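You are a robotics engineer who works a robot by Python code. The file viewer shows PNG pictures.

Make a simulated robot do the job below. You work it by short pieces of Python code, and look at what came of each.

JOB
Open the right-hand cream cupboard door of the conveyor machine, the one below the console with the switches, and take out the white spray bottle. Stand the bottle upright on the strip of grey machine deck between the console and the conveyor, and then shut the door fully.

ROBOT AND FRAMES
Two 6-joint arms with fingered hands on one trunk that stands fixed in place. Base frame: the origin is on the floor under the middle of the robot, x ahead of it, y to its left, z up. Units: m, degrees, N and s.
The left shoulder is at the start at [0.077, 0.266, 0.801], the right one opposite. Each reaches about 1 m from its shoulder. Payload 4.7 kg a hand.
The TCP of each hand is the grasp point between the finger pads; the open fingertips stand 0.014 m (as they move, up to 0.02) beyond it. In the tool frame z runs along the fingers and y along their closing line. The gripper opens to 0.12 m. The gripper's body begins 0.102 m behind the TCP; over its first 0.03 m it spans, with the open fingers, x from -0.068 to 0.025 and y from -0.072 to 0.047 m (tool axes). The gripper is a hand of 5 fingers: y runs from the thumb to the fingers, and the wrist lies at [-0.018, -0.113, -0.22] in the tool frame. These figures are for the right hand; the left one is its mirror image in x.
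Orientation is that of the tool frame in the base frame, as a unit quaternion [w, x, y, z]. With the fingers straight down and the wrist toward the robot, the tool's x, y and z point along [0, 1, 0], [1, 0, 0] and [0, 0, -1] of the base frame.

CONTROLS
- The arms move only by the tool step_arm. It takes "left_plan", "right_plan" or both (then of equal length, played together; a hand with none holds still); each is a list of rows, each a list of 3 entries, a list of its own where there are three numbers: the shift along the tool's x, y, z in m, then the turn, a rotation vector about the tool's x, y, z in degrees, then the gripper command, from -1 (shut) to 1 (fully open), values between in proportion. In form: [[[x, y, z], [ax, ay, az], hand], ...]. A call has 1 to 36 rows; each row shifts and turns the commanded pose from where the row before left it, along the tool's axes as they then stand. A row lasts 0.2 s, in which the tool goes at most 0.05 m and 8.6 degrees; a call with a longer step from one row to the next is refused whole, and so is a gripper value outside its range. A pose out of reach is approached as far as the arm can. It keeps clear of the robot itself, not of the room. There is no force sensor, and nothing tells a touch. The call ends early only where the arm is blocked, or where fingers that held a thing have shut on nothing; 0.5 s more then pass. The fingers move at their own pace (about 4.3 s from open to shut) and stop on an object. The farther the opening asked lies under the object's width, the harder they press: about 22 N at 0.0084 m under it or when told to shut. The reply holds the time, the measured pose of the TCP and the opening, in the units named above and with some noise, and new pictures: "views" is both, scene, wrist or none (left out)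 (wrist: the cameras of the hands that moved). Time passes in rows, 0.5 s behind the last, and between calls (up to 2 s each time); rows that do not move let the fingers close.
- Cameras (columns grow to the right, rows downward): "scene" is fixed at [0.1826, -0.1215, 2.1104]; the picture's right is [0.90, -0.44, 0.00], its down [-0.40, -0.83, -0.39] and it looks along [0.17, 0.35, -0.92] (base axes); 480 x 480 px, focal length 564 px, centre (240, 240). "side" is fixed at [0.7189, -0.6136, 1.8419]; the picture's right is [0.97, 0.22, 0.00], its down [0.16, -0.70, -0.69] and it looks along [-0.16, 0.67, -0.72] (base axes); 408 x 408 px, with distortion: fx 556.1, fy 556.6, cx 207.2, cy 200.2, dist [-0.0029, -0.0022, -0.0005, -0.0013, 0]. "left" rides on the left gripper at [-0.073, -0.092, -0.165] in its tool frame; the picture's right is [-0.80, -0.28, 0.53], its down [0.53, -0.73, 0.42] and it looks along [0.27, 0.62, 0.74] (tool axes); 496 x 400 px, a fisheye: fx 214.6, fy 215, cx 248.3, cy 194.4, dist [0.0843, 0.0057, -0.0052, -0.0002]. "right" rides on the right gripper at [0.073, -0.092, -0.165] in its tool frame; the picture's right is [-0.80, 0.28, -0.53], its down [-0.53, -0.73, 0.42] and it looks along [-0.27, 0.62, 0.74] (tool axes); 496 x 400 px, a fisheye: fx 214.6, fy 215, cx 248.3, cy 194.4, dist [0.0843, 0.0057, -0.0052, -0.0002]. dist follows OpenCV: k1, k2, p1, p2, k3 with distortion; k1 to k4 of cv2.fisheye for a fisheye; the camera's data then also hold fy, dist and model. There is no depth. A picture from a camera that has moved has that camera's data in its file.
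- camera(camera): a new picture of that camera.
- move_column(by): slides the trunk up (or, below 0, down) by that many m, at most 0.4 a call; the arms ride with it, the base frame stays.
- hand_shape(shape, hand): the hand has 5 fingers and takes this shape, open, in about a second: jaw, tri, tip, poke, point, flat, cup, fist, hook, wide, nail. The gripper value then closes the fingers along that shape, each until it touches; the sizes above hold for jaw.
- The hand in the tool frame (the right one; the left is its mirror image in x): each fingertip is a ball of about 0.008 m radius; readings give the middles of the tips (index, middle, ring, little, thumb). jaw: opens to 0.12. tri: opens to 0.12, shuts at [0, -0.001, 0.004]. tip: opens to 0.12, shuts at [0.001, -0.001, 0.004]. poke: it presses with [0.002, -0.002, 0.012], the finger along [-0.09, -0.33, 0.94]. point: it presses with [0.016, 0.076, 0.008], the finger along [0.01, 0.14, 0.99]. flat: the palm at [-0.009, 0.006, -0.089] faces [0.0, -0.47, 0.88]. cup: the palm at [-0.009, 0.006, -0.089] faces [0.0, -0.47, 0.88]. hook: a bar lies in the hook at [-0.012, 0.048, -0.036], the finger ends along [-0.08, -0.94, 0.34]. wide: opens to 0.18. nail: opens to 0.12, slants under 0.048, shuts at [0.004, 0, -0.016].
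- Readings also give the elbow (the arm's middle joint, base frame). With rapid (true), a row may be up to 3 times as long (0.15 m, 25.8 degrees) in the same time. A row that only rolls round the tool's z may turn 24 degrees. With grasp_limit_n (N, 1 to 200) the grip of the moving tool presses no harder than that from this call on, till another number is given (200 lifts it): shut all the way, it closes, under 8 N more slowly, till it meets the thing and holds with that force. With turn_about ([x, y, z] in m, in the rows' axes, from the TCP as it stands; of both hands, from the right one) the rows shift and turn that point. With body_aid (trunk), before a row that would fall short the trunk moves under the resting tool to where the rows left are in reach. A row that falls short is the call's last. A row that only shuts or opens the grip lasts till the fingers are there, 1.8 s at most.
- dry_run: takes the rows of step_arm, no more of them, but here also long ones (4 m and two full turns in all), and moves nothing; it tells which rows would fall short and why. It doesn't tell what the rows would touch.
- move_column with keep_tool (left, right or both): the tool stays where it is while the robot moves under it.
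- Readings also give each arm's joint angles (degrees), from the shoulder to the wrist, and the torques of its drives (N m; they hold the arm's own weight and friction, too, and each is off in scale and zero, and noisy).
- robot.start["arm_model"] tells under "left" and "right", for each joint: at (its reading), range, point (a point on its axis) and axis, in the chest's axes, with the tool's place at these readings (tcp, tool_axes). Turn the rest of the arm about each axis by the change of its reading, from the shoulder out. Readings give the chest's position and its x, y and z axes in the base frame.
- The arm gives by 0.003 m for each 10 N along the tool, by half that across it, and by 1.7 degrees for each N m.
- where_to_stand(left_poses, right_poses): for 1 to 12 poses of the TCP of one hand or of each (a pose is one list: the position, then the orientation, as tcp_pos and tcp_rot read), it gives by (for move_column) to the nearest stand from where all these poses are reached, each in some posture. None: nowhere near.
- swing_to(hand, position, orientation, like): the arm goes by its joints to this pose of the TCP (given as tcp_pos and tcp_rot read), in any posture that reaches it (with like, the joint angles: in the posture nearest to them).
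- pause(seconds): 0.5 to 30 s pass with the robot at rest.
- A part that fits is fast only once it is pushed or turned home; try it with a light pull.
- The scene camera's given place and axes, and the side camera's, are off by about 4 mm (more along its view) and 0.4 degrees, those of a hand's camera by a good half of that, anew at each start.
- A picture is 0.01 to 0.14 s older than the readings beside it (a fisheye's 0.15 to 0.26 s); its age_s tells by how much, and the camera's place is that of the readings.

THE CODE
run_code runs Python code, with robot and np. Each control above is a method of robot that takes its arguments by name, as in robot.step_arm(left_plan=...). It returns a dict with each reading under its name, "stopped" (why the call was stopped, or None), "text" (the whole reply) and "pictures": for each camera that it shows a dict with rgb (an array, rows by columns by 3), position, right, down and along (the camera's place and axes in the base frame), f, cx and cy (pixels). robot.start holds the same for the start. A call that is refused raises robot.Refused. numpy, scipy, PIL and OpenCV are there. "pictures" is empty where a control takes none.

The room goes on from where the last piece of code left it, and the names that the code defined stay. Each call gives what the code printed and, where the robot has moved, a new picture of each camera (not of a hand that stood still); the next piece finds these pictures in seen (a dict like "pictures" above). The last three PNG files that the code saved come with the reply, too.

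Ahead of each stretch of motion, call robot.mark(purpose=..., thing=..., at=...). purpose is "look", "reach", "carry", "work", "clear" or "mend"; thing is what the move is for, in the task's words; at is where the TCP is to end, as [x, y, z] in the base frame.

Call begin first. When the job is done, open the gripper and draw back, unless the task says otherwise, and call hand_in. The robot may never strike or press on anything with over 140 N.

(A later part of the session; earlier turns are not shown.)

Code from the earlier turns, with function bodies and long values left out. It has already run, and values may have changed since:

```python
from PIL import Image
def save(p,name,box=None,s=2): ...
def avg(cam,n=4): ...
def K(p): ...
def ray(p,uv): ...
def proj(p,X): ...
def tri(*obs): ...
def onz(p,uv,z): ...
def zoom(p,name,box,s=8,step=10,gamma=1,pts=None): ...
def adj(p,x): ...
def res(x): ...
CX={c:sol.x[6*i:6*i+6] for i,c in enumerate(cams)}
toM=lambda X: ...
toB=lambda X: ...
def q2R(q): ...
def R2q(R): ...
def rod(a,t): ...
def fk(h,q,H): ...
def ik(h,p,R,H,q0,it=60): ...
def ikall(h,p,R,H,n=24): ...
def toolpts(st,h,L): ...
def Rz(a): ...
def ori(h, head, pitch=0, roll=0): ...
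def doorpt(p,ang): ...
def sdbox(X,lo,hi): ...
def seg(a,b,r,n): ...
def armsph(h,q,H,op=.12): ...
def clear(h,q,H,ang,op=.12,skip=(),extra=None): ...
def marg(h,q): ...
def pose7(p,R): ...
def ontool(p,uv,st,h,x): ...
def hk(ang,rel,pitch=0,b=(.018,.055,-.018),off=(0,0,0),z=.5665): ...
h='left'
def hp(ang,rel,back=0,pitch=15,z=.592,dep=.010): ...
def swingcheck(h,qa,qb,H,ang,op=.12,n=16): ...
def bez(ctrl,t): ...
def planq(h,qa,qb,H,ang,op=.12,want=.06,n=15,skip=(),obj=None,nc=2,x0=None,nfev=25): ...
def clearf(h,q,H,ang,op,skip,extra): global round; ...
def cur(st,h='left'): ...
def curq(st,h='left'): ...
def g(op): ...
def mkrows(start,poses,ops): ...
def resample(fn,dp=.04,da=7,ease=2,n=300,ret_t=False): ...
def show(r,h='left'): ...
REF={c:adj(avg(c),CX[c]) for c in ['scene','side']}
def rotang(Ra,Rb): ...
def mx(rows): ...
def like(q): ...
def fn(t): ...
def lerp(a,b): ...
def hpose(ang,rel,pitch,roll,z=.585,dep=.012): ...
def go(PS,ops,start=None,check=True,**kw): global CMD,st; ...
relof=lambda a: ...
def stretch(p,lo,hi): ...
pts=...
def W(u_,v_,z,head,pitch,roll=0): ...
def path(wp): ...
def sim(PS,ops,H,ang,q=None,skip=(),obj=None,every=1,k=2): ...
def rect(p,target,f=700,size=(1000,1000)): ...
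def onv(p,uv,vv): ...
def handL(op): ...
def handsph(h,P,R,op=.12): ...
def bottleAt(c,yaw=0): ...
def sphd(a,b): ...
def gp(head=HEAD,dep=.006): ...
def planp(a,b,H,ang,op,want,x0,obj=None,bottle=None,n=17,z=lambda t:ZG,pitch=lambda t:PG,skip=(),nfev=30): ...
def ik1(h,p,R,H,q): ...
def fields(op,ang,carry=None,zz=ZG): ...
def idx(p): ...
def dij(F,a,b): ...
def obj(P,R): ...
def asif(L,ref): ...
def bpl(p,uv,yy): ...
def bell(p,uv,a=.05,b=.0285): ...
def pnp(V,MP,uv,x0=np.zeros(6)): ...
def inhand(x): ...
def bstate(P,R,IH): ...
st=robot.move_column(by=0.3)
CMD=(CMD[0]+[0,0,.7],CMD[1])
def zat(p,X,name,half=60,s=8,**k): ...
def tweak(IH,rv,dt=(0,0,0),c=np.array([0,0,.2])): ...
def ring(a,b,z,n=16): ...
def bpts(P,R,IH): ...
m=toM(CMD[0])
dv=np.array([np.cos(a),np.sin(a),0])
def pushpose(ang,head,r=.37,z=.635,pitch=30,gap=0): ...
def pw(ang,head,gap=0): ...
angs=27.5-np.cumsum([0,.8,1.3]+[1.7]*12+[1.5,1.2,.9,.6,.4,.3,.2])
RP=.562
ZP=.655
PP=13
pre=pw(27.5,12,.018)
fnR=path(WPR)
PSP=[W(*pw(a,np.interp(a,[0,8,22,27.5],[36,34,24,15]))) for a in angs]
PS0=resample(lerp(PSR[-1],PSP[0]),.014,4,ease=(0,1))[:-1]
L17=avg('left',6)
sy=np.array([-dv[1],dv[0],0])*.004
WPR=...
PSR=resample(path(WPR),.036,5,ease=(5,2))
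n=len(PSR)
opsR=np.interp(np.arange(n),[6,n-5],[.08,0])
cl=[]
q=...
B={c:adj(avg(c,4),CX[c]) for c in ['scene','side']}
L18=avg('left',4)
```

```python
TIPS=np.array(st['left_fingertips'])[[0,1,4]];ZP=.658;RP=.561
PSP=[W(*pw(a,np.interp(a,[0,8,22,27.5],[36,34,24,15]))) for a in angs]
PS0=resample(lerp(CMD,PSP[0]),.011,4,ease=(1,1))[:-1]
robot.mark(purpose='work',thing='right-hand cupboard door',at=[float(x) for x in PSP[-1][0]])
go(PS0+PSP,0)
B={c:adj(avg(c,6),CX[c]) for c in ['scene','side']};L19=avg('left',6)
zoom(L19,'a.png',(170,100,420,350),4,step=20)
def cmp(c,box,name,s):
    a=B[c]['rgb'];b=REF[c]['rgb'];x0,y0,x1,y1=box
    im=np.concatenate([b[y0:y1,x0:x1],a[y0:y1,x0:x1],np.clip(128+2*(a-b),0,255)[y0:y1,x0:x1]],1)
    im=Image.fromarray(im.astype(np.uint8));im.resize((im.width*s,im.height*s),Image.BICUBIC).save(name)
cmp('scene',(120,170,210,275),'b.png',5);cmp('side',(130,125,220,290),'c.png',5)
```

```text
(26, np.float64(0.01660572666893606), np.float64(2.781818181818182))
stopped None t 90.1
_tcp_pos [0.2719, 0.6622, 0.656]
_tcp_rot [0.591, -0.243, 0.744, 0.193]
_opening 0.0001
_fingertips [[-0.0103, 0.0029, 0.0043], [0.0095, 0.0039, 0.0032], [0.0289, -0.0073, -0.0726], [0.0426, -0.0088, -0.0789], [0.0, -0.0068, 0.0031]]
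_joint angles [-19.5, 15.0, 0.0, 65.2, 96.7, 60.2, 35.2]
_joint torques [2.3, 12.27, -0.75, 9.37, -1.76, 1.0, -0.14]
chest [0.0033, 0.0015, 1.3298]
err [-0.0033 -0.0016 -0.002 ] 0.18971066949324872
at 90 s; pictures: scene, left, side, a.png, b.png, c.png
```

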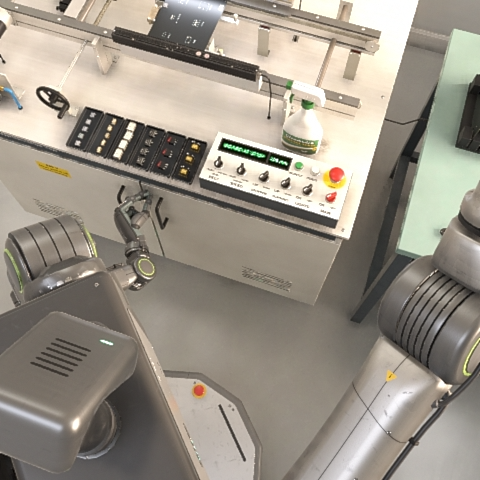

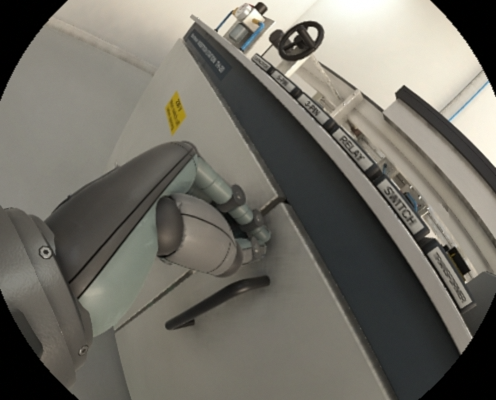

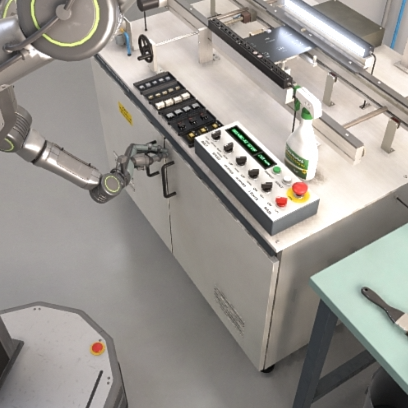

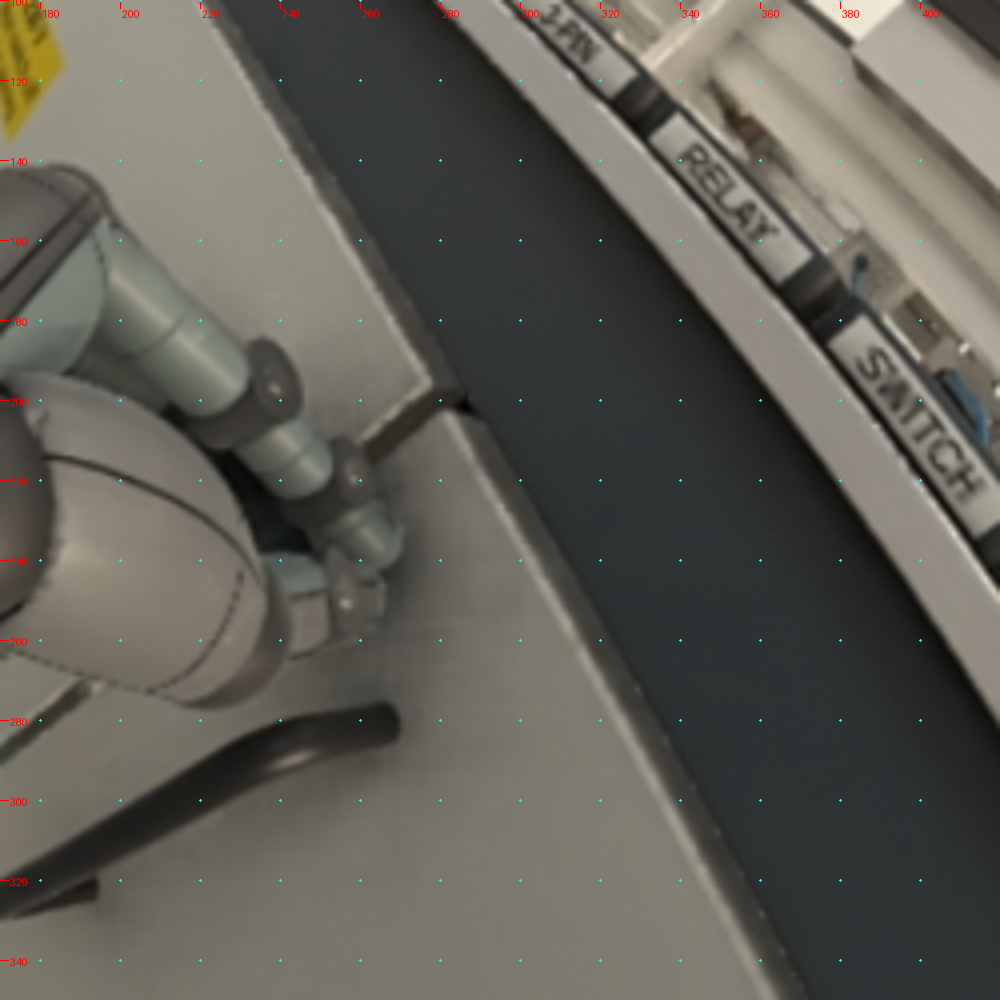

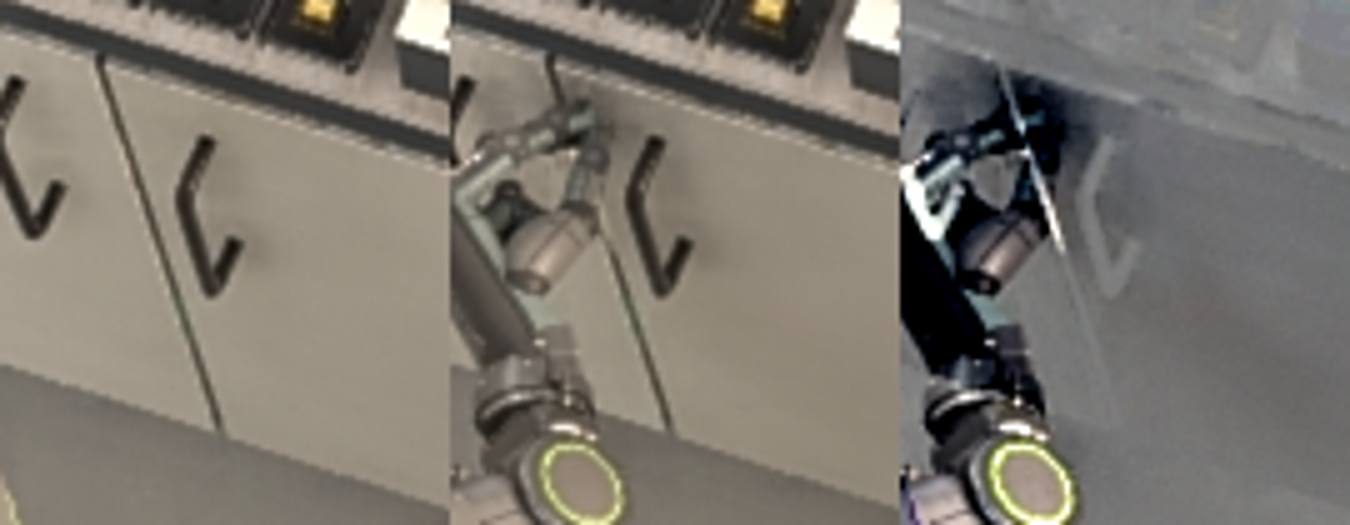

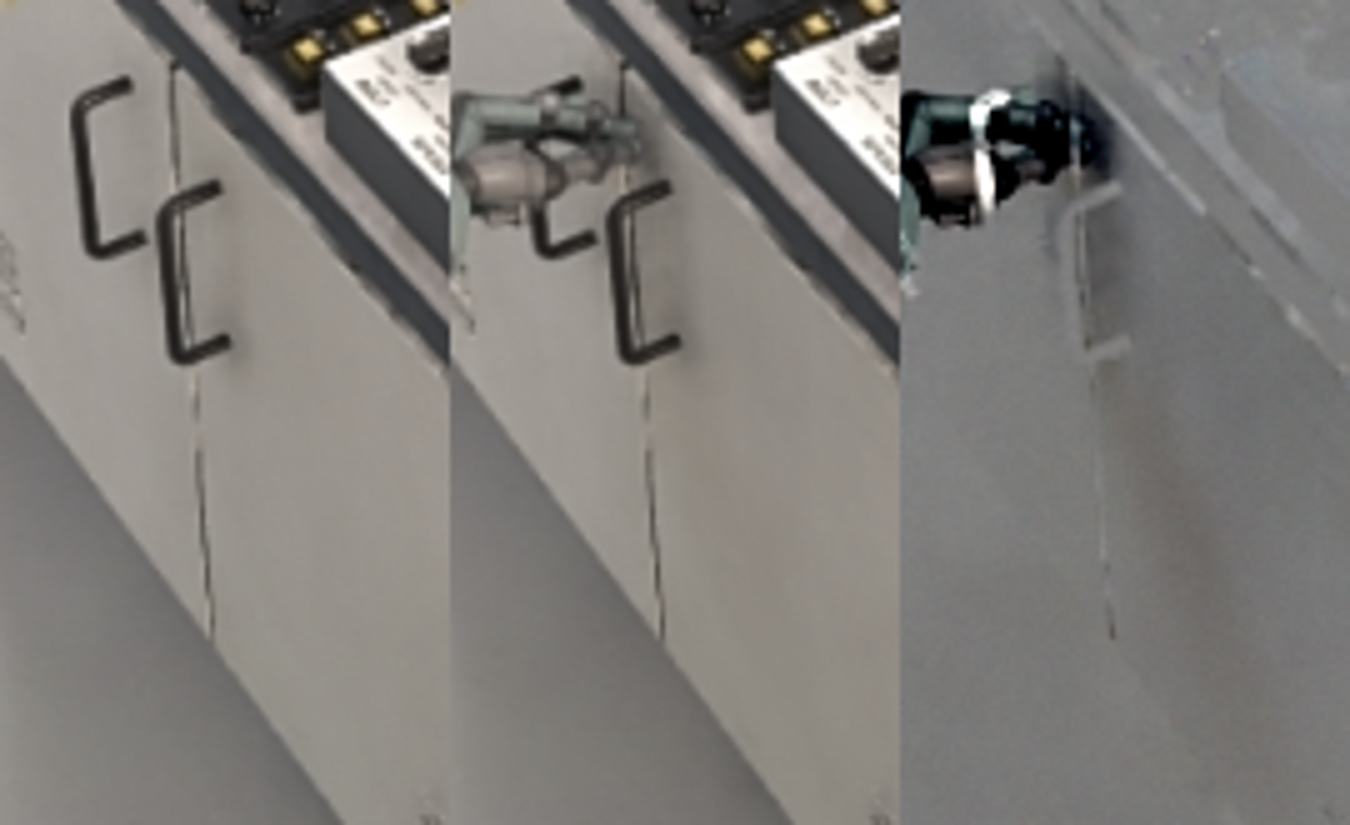

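```python
m=toM(CMD[0])
WPE=[[*m,36,PP,0],[m[0]-.012,m[1]-.07,m[2]+.008,32,PP,0],[m[0]-.04,m[1]-.165,m[2]+.02,20,PP,0]]
PS=resample(path(WPE),.014,4,ease=(1,3));n=len(PS);ops=np.interp(np.arange(n),[3,n-1],[0,.12])
q=sim(PS,ops,1.33,0,every=2)
robot.mark(purpose='clear',thing='right-hand cupboard door',at=[float(x) for x in PS[-1][0]])
go(PS+[PS[-1]],list(ops)+[.12])
B={c:adj(avg(c,6),CX[c]) for c in ['scene','side']}
cmp('scene',(190,60,360,250),'a.png',3);cmp('scene',(20,80,210,275),'b.png',3);cmp('side',(120,70,340,290),'c.png',2)
```

```text
0 [-0.562 -0.021  0.659] 0.0 [-19.8  14.8  65.5  96.3  60.   35.2] 0.0 [(0.004, ('ha', 'door')), (0.012, ('ha', 'handle'))]
2 [-0.566 -0.047  0.662] 0.0 [-23.   13.6  68.3  93.9  59.4  35.9] 0.0 [(0.017, ('ha', 'handle')), (0.028, ('ha', 'top'))]
4 [-0.571 -0.073  0.665] 0.011 [-26.3  12.5  70.7  90.9  58.4  37.3] 0.0 [(0.029, ('ha', 'handle')), (0.047, ('ha', 'lhandle'))]
6 [-0.576 -0.099  0.668] 0.033 [-29.5  11.5  72.5  87.3  57.   39.6] 0.0 [(0.052, ('ha', 'handle')), (0.052, ('ha', 'lhandle'))]
8 [-0.583 -0.124  0.671] 0.055 [-32.8  10.9  73.6  82.7  55.4  43. ] 0.0 [(0.061, ('ha', 'lhandle')), (0.08, ('ha', 'handle'))]
10 [-0.59  -0.149  0.674] 0.076 [-36.   10.5  74.1  77.2  53.7  47.6] 0.0 [(0.077, ('ha', 'lhandle')), (0.109, ('ha', 'top'))]
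12 [-0.598 -0.171  0.677] 0.098 [-38.7  10.5  73.9  71.5  52.4  52.7] 0.0 [(0.091, ('ha', 'lhandle')), (0.121, ('el', 'col'))]
14 [-0.601 -0.18   0.678] 0.12 [-39.8  10.6  73.6  68.8  52.   55.1] 0.0 [(0.095, ('ha', 'lhandle')), (0.12, ('el', 'col'))]
(16, np.float64(0.013181151998890384), np.float64(1.8582249607570027))
stopped None t 93.8
_tcp_pos [0.1313, 0.5753, 0.6791]
_tcp_rot [0.611, -0.137, 0.772, 0.11]
_opening 0.078
_fingertips [[-0.0102, 0.0497, 0.0054], [0.0099, 0.0485, 0.0041], [0.03, -0.0092, -0.0658], [0.0432, -0.0103, -0.0742], [-0.0002, -0.0499, 0.0026]]
_joint angles [-40.1, 10.7, 0.0, 74.2, 69.2, 51.9, 54.5]
_joint torques [-11.88, 8.0, -1.03, 7.24, -0.81, 1.71, -0.02]
chest [0.003, 0.0015, 1.3298]
err [0.001  0.     0.0011] 0.374746126472572
at 95 s; pictures: scene, left, side, a.png, b.png, c.png
```

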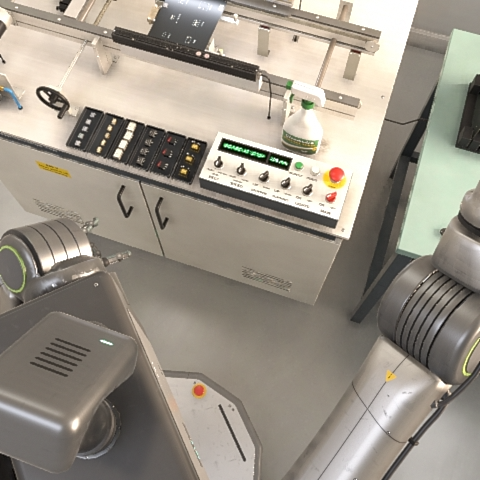

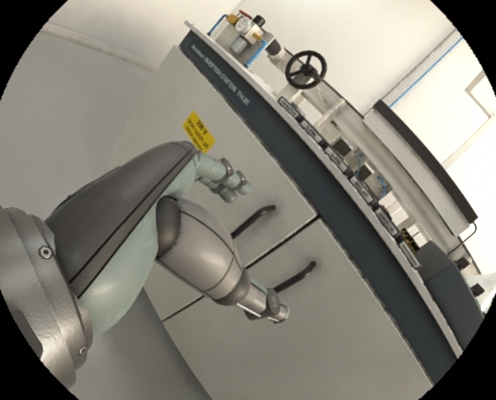

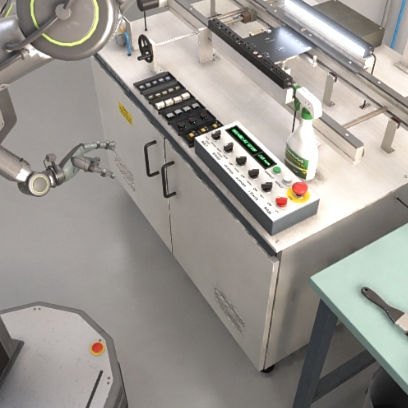

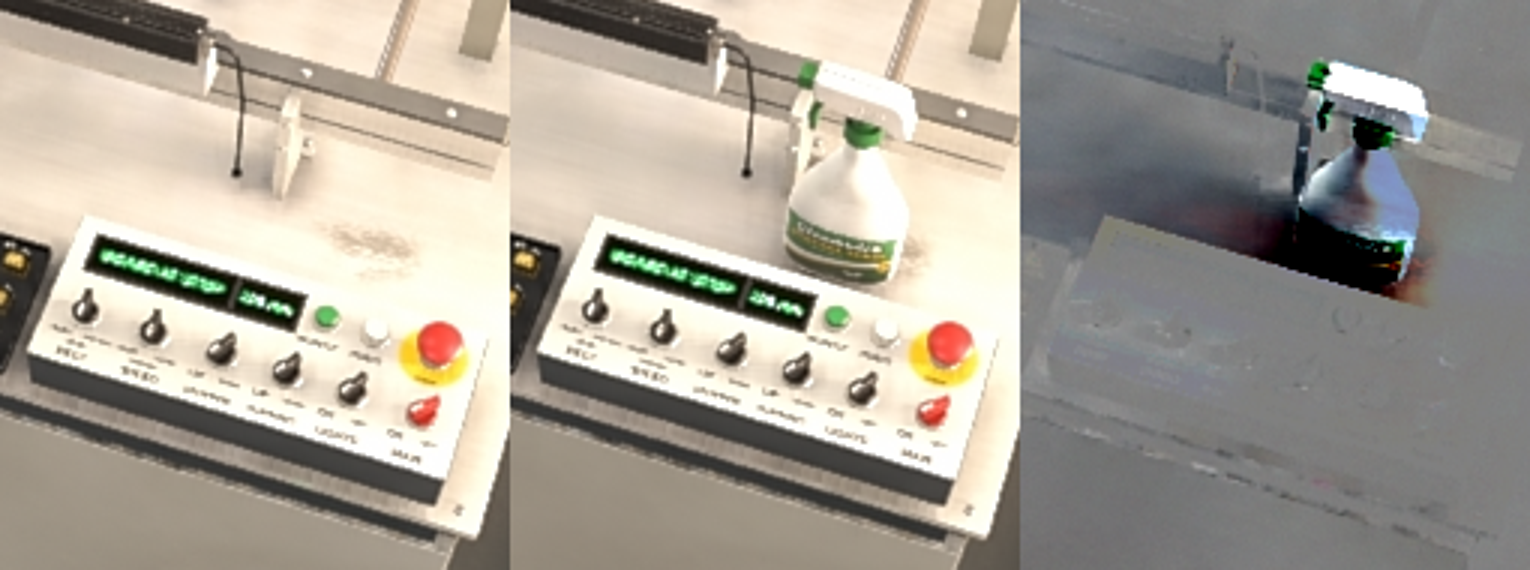

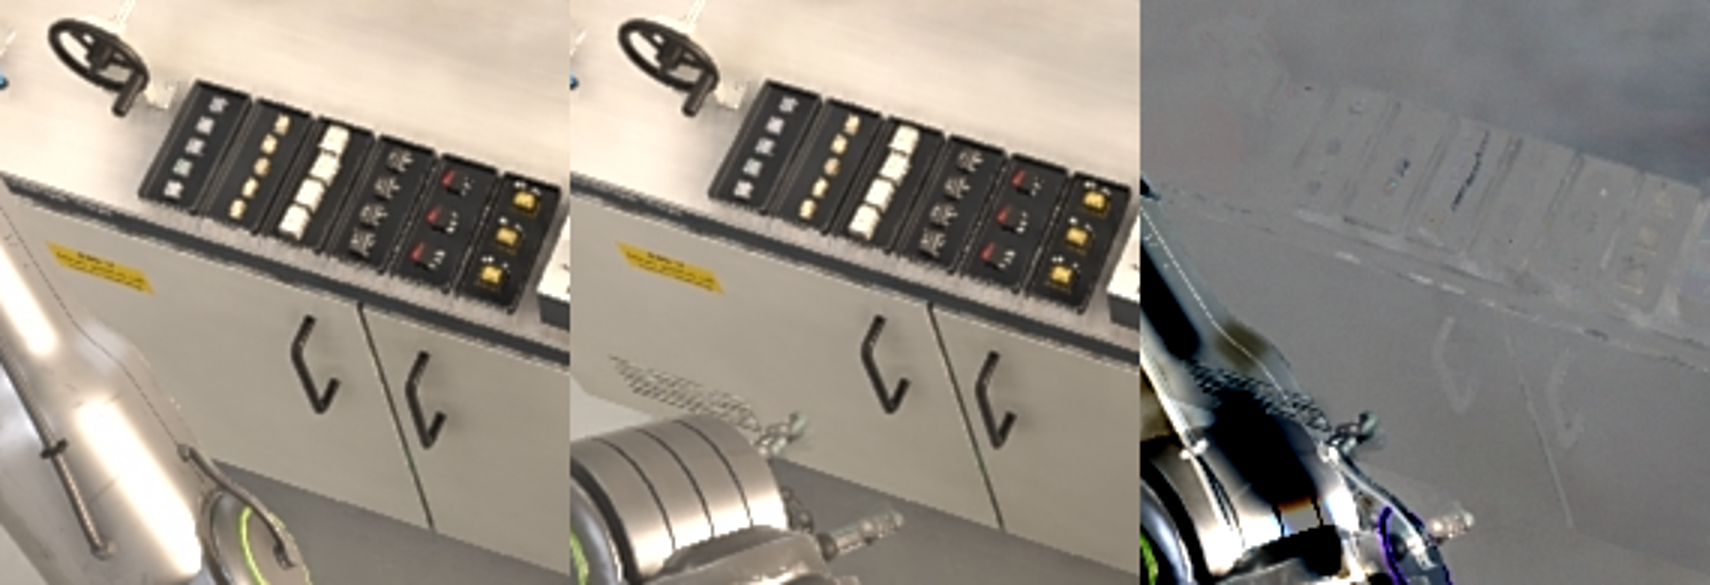

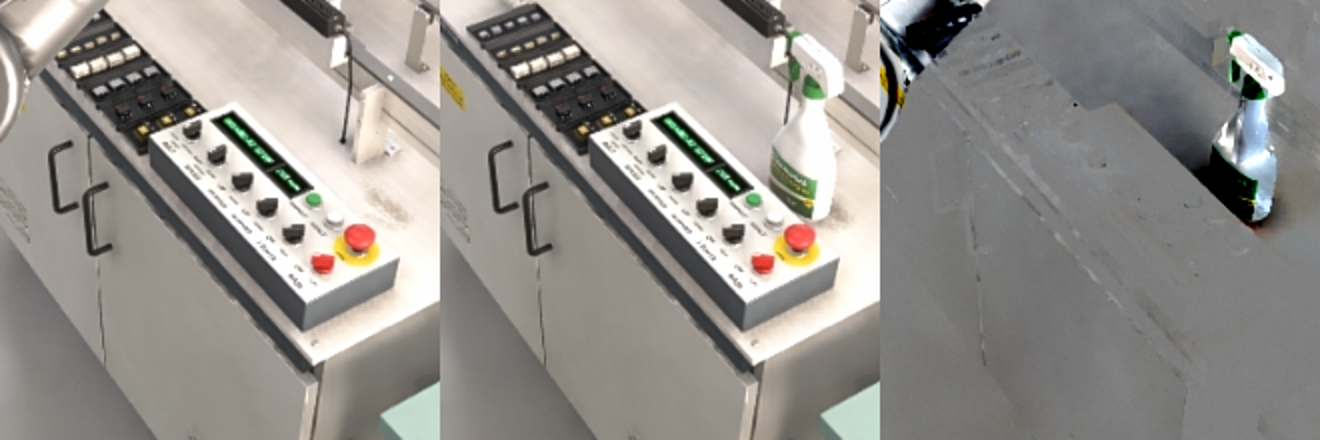

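Request:
hand_in()

```text
Handed in.
```

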